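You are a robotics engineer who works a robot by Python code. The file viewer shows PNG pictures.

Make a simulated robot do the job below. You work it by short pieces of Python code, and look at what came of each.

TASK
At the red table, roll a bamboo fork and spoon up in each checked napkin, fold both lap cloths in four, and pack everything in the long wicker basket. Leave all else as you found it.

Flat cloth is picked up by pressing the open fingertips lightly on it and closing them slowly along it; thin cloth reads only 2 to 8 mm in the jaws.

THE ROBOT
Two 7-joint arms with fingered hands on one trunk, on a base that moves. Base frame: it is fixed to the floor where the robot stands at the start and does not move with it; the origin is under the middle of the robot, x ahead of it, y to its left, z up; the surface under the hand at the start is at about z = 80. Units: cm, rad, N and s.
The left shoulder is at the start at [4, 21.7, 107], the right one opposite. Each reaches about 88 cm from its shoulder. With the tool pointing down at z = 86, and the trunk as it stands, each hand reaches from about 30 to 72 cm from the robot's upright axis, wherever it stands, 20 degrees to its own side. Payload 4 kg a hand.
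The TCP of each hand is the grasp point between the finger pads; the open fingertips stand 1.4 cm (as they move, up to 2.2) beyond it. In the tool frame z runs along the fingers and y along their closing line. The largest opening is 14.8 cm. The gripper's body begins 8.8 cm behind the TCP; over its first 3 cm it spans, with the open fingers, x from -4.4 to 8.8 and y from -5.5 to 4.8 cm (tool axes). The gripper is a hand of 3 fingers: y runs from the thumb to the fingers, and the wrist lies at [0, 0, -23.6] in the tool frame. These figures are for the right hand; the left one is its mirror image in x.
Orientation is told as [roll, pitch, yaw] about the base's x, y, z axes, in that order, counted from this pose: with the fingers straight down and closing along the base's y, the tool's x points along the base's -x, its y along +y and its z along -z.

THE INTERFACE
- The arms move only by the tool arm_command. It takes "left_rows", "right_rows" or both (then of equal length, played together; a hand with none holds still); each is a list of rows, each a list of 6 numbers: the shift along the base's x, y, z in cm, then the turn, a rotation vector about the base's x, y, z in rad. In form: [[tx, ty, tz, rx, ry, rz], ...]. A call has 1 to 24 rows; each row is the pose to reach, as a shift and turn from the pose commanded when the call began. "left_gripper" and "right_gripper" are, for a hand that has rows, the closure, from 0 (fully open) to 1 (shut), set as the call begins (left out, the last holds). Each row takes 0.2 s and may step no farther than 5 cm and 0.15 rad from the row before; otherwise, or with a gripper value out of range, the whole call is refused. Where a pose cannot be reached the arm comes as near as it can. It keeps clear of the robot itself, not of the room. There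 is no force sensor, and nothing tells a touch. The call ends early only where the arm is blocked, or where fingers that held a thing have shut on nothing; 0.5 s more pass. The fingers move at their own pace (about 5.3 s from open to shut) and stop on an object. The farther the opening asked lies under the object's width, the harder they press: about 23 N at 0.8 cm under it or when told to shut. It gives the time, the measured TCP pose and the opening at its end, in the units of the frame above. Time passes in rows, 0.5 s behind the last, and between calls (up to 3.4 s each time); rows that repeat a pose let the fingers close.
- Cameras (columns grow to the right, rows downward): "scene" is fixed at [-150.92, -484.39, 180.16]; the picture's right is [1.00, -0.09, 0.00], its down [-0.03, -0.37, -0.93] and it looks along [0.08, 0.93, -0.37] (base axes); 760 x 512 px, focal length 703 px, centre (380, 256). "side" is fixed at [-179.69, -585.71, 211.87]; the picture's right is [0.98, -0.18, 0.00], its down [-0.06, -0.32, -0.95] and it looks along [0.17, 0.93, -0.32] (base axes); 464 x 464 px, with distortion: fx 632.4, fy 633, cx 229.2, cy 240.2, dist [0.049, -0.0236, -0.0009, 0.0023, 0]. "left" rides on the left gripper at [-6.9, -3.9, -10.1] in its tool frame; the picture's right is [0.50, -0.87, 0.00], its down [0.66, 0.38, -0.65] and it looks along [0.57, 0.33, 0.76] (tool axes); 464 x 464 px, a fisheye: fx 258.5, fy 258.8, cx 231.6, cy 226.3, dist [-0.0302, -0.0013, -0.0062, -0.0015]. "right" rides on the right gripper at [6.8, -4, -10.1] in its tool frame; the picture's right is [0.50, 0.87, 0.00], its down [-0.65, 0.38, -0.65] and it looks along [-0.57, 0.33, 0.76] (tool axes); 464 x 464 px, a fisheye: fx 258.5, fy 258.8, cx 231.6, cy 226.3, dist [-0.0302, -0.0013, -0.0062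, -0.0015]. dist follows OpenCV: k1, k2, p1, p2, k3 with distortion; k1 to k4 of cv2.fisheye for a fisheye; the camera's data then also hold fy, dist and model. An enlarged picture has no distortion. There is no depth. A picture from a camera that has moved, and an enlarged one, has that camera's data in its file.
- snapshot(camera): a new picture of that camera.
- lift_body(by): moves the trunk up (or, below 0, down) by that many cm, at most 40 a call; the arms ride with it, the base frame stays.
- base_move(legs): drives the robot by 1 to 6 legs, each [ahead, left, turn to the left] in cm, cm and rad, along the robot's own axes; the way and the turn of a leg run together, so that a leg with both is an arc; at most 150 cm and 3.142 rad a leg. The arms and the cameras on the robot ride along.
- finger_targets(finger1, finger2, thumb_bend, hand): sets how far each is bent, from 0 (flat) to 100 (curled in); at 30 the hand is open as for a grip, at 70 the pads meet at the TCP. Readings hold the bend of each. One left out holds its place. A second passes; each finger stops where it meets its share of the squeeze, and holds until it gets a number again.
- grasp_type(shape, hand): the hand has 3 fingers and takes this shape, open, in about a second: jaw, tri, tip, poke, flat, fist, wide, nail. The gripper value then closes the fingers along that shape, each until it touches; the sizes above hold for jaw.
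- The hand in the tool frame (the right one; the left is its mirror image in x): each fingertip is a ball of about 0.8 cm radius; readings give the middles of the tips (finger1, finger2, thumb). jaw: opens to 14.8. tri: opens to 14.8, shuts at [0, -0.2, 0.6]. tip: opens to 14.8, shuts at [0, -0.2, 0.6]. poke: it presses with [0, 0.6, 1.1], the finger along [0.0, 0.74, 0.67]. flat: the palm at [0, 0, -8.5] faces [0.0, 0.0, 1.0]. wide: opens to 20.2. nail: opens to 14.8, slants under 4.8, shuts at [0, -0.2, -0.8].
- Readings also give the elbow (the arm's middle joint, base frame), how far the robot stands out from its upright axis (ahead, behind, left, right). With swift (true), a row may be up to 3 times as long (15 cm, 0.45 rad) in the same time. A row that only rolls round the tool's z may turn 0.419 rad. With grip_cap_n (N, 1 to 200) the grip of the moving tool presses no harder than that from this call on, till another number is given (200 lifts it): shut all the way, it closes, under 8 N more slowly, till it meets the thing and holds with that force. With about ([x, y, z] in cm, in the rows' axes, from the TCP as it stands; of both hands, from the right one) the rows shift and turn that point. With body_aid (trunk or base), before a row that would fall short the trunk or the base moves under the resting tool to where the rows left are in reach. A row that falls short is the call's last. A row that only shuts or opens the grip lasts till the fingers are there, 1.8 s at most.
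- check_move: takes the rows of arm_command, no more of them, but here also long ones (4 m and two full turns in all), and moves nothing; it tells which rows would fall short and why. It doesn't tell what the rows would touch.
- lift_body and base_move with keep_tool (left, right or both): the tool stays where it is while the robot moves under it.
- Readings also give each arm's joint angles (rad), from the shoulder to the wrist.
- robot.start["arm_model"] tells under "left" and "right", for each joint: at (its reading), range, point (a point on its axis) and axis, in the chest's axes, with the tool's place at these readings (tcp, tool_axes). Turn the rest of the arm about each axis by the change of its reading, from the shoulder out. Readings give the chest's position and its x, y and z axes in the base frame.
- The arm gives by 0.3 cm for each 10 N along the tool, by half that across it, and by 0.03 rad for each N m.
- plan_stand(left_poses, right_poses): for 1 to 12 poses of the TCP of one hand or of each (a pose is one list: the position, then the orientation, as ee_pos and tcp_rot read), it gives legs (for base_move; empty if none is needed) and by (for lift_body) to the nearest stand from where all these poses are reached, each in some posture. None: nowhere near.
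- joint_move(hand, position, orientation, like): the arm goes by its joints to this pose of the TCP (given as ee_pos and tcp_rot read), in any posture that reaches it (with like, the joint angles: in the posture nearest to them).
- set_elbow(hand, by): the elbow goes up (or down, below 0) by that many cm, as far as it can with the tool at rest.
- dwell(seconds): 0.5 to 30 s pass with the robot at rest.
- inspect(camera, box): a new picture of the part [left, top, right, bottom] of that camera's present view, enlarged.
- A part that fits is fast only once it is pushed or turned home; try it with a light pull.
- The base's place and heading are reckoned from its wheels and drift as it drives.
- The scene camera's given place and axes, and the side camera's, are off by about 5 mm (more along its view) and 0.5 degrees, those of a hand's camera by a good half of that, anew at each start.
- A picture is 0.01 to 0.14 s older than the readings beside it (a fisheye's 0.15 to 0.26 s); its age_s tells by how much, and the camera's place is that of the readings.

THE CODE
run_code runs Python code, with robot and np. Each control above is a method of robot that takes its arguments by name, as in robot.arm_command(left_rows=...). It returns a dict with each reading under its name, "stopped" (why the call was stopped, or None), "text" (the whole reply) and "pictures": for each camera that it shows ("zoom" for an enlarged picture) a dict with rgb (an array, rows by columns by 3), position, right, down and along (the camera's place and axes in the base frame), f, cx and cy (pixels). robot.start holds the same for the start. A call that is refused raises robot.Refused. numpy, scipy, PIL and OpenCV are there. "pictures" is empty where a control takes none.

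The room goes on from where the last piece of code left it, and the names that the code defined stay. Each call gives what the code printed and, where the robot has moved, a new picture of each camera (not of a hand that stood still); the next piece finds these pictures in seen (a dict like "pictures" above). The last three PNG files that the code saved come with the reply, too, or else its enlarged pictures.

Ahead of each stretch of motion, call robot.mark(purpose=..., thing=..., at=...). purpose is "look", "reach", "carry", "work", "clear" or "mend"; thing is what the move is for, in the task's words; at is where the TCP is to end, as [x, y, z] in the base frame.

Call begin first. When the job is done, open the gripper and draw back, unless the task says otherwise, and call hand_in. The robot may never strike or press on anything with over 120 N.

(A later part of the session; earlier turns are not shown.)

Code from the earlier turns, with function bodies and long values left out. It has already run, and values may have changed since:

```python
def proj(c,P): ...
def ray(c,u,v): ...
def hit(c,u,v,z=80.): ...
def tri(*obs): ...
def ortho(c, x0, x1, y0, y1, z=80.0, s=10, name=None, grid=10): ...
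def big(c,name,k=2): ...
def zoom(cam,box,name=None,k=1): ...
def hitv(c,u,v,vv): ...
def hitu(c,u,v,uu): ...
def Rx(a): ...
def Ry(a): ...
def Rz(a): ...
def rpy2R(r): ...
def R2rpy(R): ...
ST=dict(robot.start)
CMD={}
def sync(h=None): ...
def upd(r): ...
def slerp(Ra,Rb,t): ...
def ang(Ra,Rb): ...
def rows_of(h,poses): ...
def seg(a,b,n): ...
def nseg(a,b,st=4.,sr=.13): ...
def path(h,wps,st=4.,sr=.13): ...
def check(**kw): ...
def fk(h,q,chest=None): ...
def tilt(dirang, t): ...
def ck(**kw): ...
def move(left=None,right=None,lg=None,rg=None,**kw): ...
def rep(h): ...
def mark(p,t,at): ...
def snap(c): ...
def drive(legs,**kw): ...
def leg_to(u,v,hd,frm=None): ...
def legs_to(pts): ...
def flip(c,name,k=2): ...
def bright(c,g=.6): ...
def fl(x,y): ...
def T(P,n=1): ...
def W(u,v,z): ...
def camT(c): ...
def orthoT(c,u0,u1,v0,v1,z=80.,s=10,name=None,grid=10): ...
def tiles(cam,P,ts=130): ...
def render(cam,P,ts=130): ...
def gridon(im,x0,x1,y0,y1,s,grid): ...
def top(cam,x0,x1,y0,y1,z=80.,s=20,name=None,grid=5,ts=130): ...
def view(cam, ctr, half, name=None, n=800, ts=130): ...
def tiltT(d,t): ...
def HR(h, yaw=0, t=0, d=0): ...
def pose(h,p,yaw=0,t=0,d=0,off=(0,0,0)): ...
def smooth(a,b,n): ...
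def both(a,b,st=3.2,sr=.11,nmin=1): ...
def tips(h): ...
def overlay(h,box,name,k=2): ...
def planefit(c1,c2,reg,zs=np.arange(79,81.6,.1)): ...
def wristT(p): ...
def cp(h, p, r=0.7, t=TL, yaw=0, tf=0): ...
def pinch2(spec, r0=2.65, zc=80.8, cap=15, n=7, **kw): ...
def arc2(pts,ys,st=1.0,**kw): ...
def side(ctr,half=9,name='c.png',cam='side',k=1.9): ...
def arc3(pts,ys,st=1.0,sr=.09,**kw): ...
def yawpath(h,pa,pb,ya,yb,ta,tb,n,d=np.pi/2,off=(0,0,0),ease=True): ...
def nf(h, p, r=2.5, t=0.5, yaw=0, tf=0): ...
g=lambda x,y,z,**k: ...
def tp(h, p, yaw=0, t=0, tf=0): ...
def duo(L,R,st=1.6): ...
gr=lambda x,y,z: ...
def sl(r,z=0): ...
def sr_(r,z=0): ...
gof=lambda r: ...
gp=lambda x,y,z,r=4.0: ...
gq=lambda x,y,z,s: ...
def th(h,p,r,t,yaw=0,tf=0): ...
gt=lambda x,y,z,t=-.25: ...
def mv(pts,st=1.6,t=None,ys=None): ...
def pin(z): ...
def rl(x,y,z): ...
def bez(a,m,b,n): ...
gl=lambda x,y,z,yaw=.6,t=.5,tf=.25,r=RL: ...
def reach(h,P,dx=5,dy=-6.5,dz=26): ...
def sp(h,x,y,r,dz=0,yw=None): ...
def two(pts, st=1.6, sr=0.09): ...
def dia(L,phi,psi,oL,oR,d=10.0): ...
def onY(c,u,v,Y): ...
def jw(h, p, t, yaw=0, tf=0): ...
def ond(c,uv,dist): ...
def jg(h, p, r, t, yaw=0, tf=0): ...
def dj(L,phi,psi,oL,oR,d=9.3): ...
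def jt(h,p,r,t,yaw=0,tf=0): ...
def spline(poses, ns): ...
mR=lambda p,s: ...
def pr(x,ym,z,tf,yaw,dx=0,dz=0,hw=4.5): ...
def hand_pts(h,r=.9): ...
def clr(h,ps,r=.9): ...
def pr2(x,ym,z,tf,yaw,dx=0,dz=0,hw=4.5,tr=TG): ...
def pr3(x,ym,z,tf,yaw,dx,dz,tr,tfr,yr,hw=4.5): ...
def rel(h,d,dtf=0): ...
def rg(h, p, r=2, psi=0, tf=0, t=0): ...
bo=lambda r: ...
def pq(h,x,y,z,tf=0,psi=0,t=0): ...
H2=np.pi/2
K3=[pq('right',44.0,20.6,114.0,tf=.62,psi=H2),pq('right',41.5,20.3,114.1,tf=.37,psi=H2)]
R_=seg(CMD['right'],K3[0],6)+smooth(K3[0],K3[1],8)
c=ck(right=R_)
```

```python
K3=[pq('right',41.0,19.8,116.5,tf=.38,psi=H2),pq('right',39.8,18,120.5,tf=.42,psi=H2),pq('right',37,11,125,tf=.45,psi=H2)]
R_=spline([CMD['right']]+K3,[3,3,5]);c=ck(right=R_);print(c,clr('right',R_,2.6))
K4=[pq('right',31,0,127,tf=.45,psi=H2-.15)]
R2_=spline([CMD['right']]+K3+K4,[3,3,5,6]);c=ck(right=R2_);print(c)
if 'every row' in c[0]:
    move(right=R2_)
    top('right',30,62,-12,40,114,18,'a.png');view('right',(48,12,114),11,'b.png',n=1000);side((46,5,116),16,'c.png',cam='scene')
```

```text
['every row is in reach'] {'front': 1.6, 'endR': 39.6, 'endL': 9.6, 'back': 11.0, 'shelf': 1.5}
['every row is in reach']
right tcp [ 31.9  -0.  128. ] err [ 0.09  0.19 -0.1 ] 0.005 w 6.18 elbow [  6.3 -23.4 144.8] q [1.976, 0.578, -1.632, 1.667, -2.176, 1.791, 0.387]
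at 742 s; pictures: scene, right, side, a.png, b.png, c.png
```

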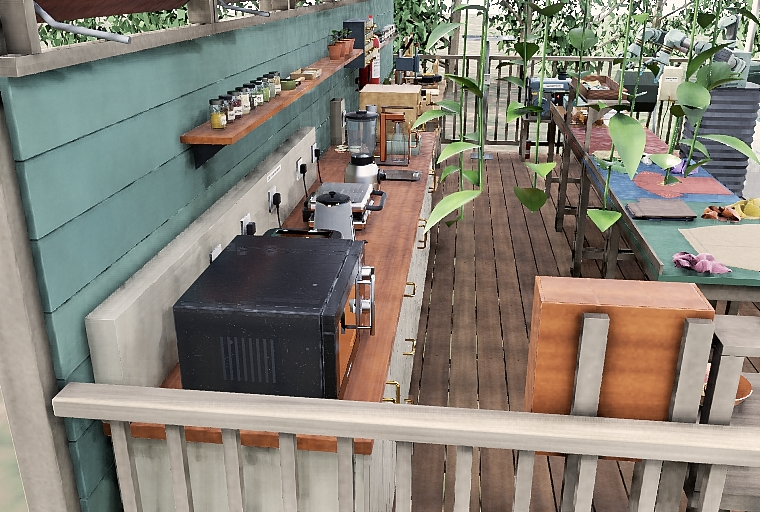

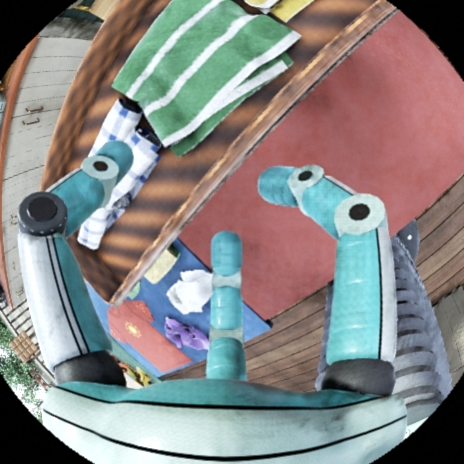

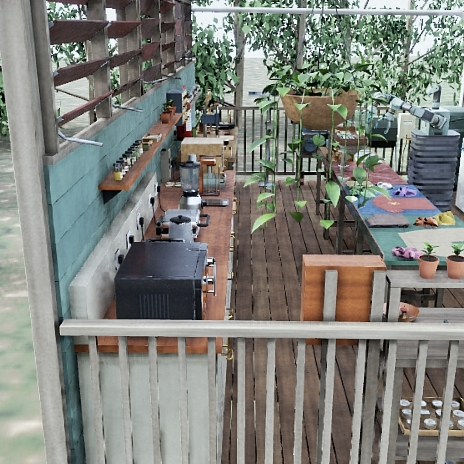

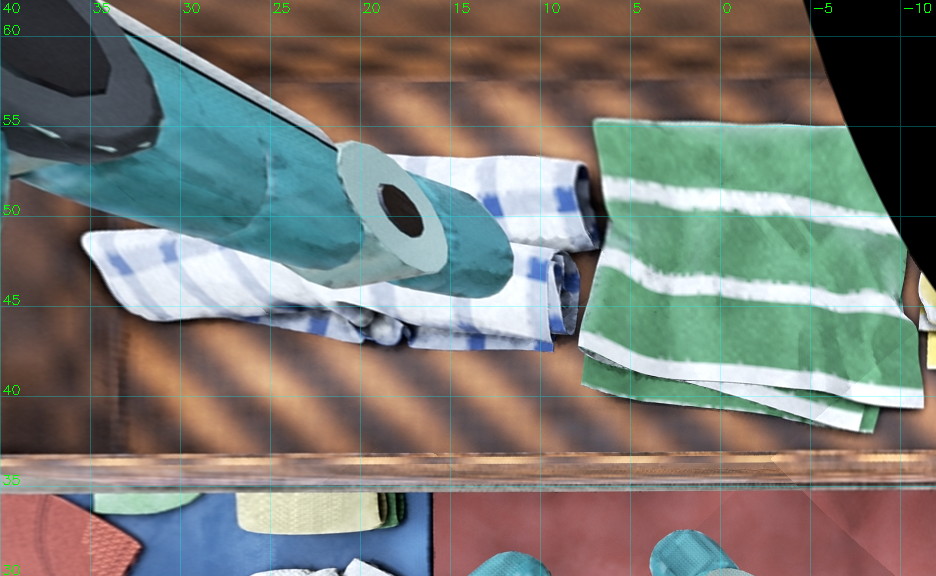

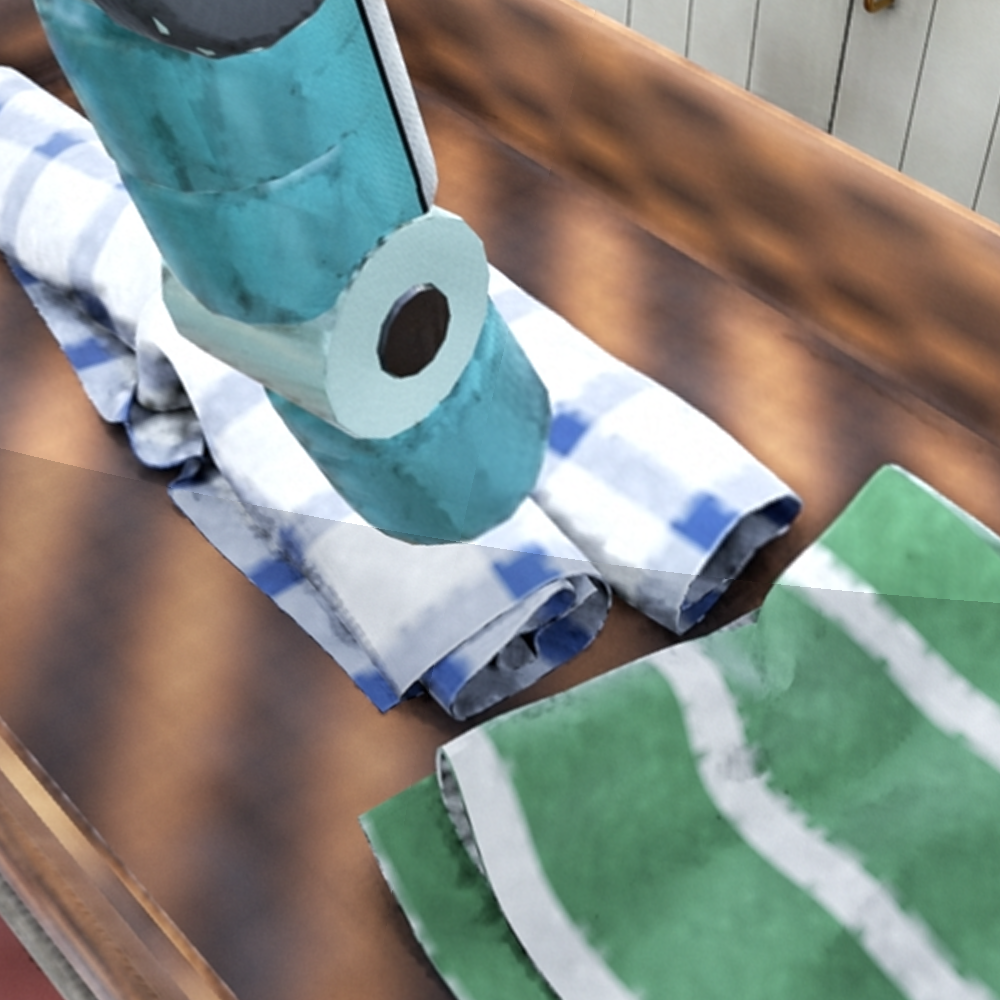

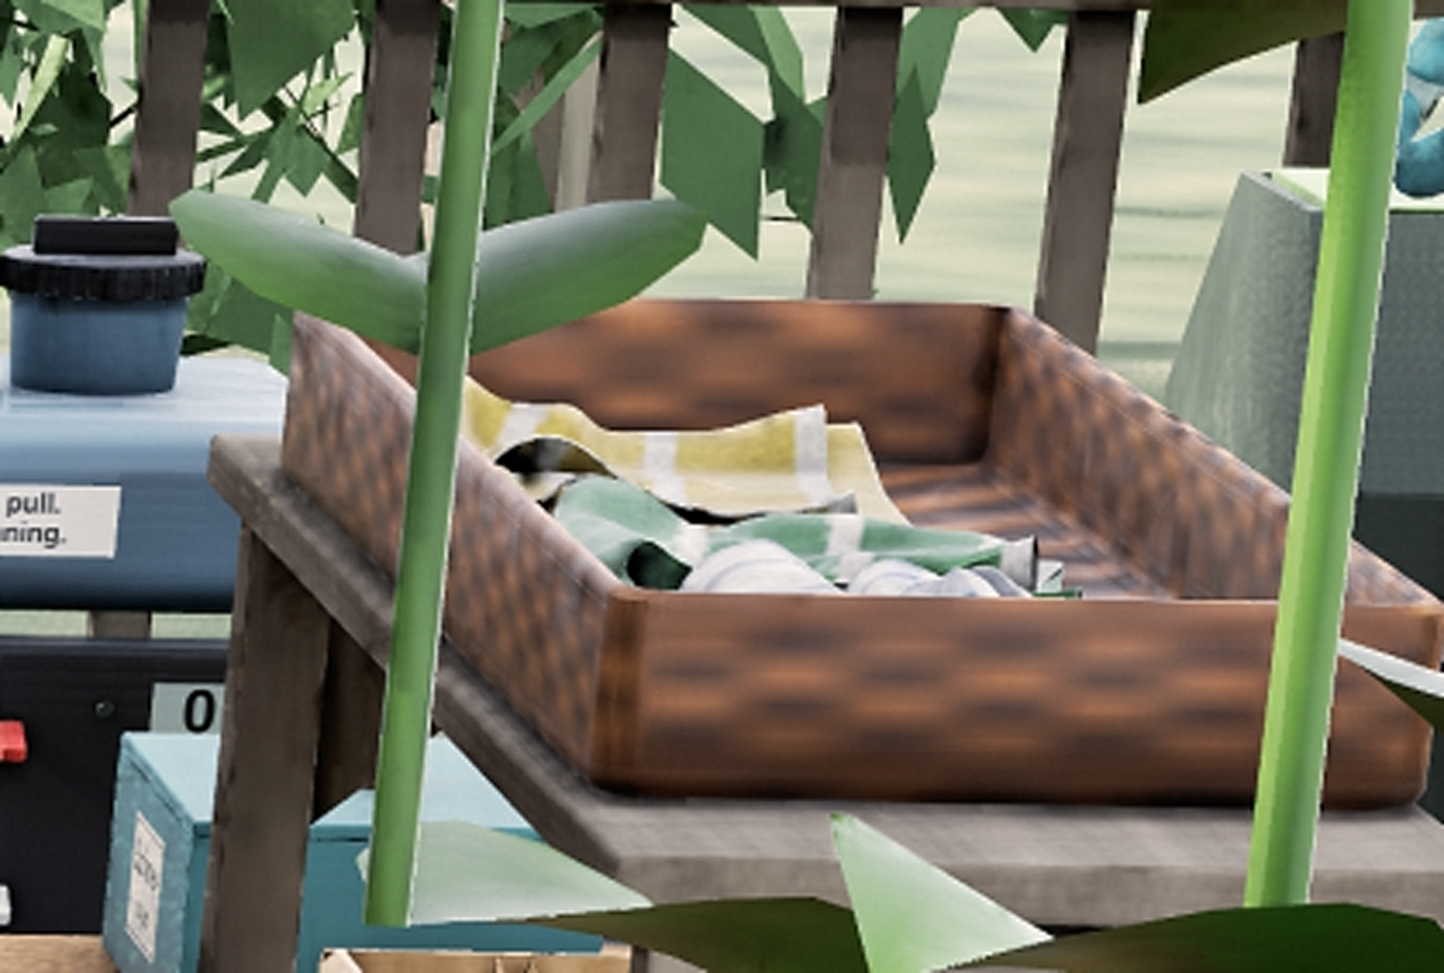

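```python
e=pq('right',23,-10,128,tf=.55,psi=H2-.6)
R_=smooth(CMD['right'],e,10);c=ck(right=R_);print(c)
if 'every row' in c[0]:
    move(right=R_,rg=0.)
    print(ST['right_bend'])
    top('right',30,62,-36,40,114,14,'a.png');top('left',-5,62,-50,70,80,9,'b.png',10);top('right',-5,62,-70,50,80,9,'c.png',10)
```

```text
['every row is in reach']
right tcp [ 23.6  -9.4 129. ] err [ 0.06  0.15 -0.02] 0.007 w 14.66 elbow [ -2.5 -33.5 144.5] q [2.115, 0.93, -1.686, 2.077, -2.18, 1.766, 0.009]
[30.0, 30.0, 31.0]
at 745 s; pictures: scene, right, side, a.png, b.png, c.png
```

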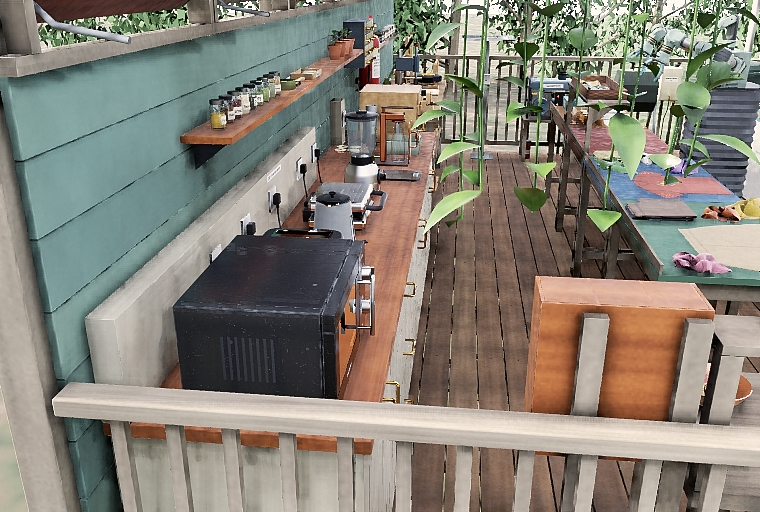

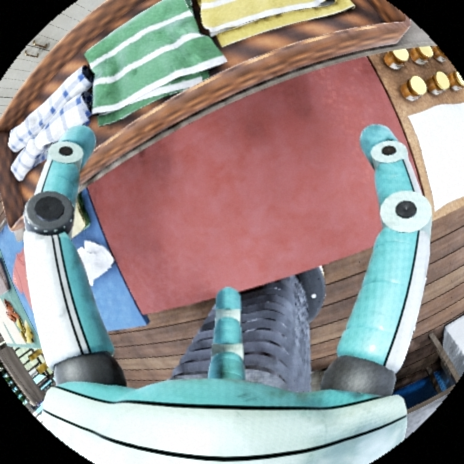

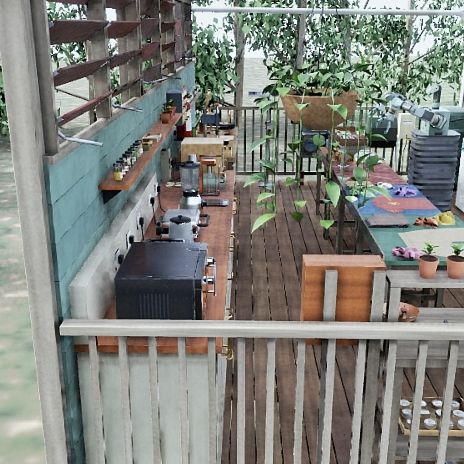

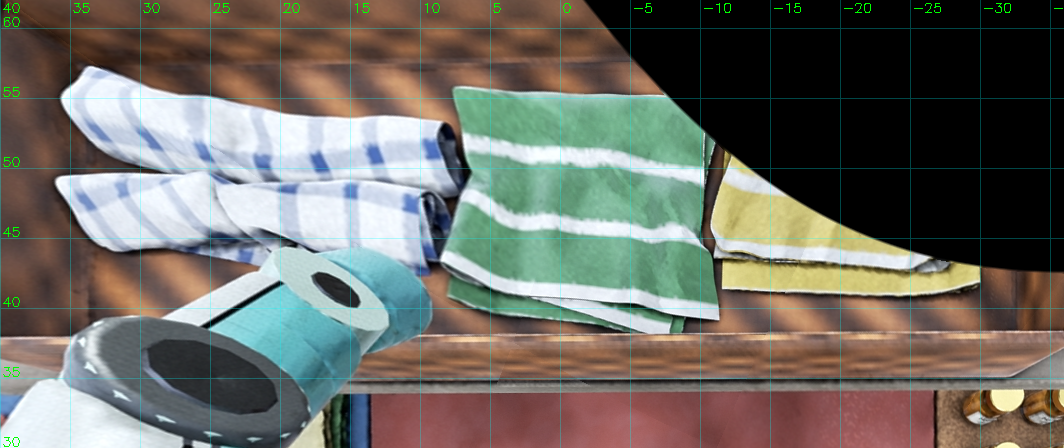

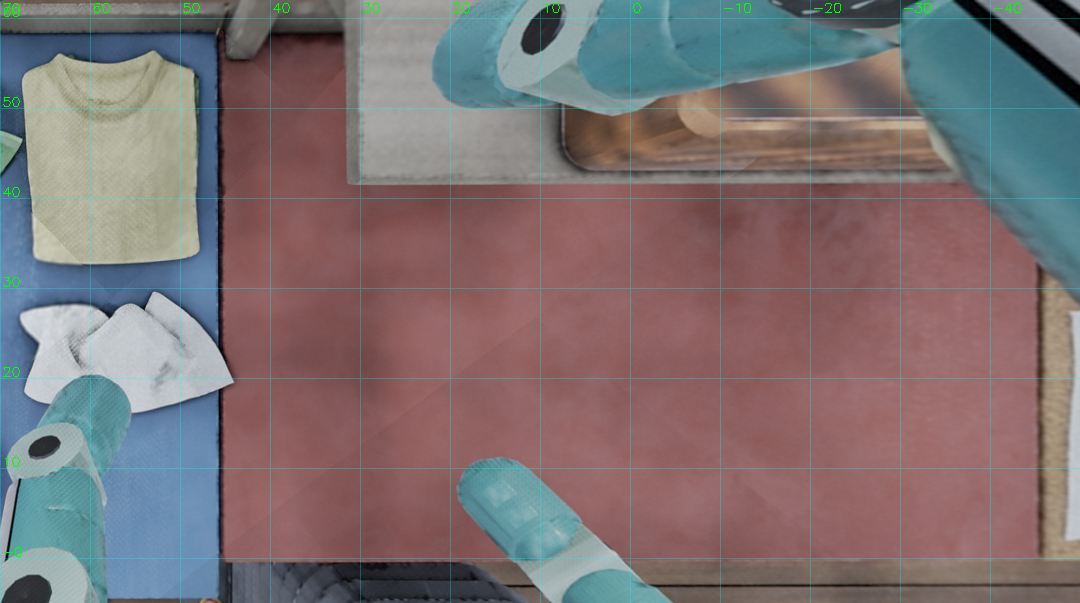

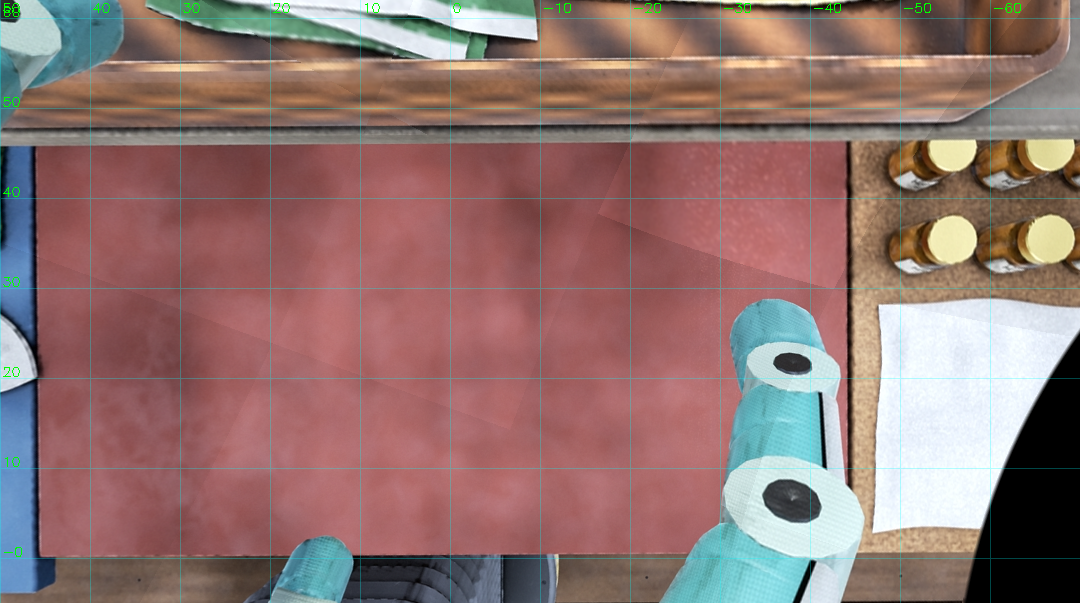

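Request:
hand_in()

```text
Handed in.
```

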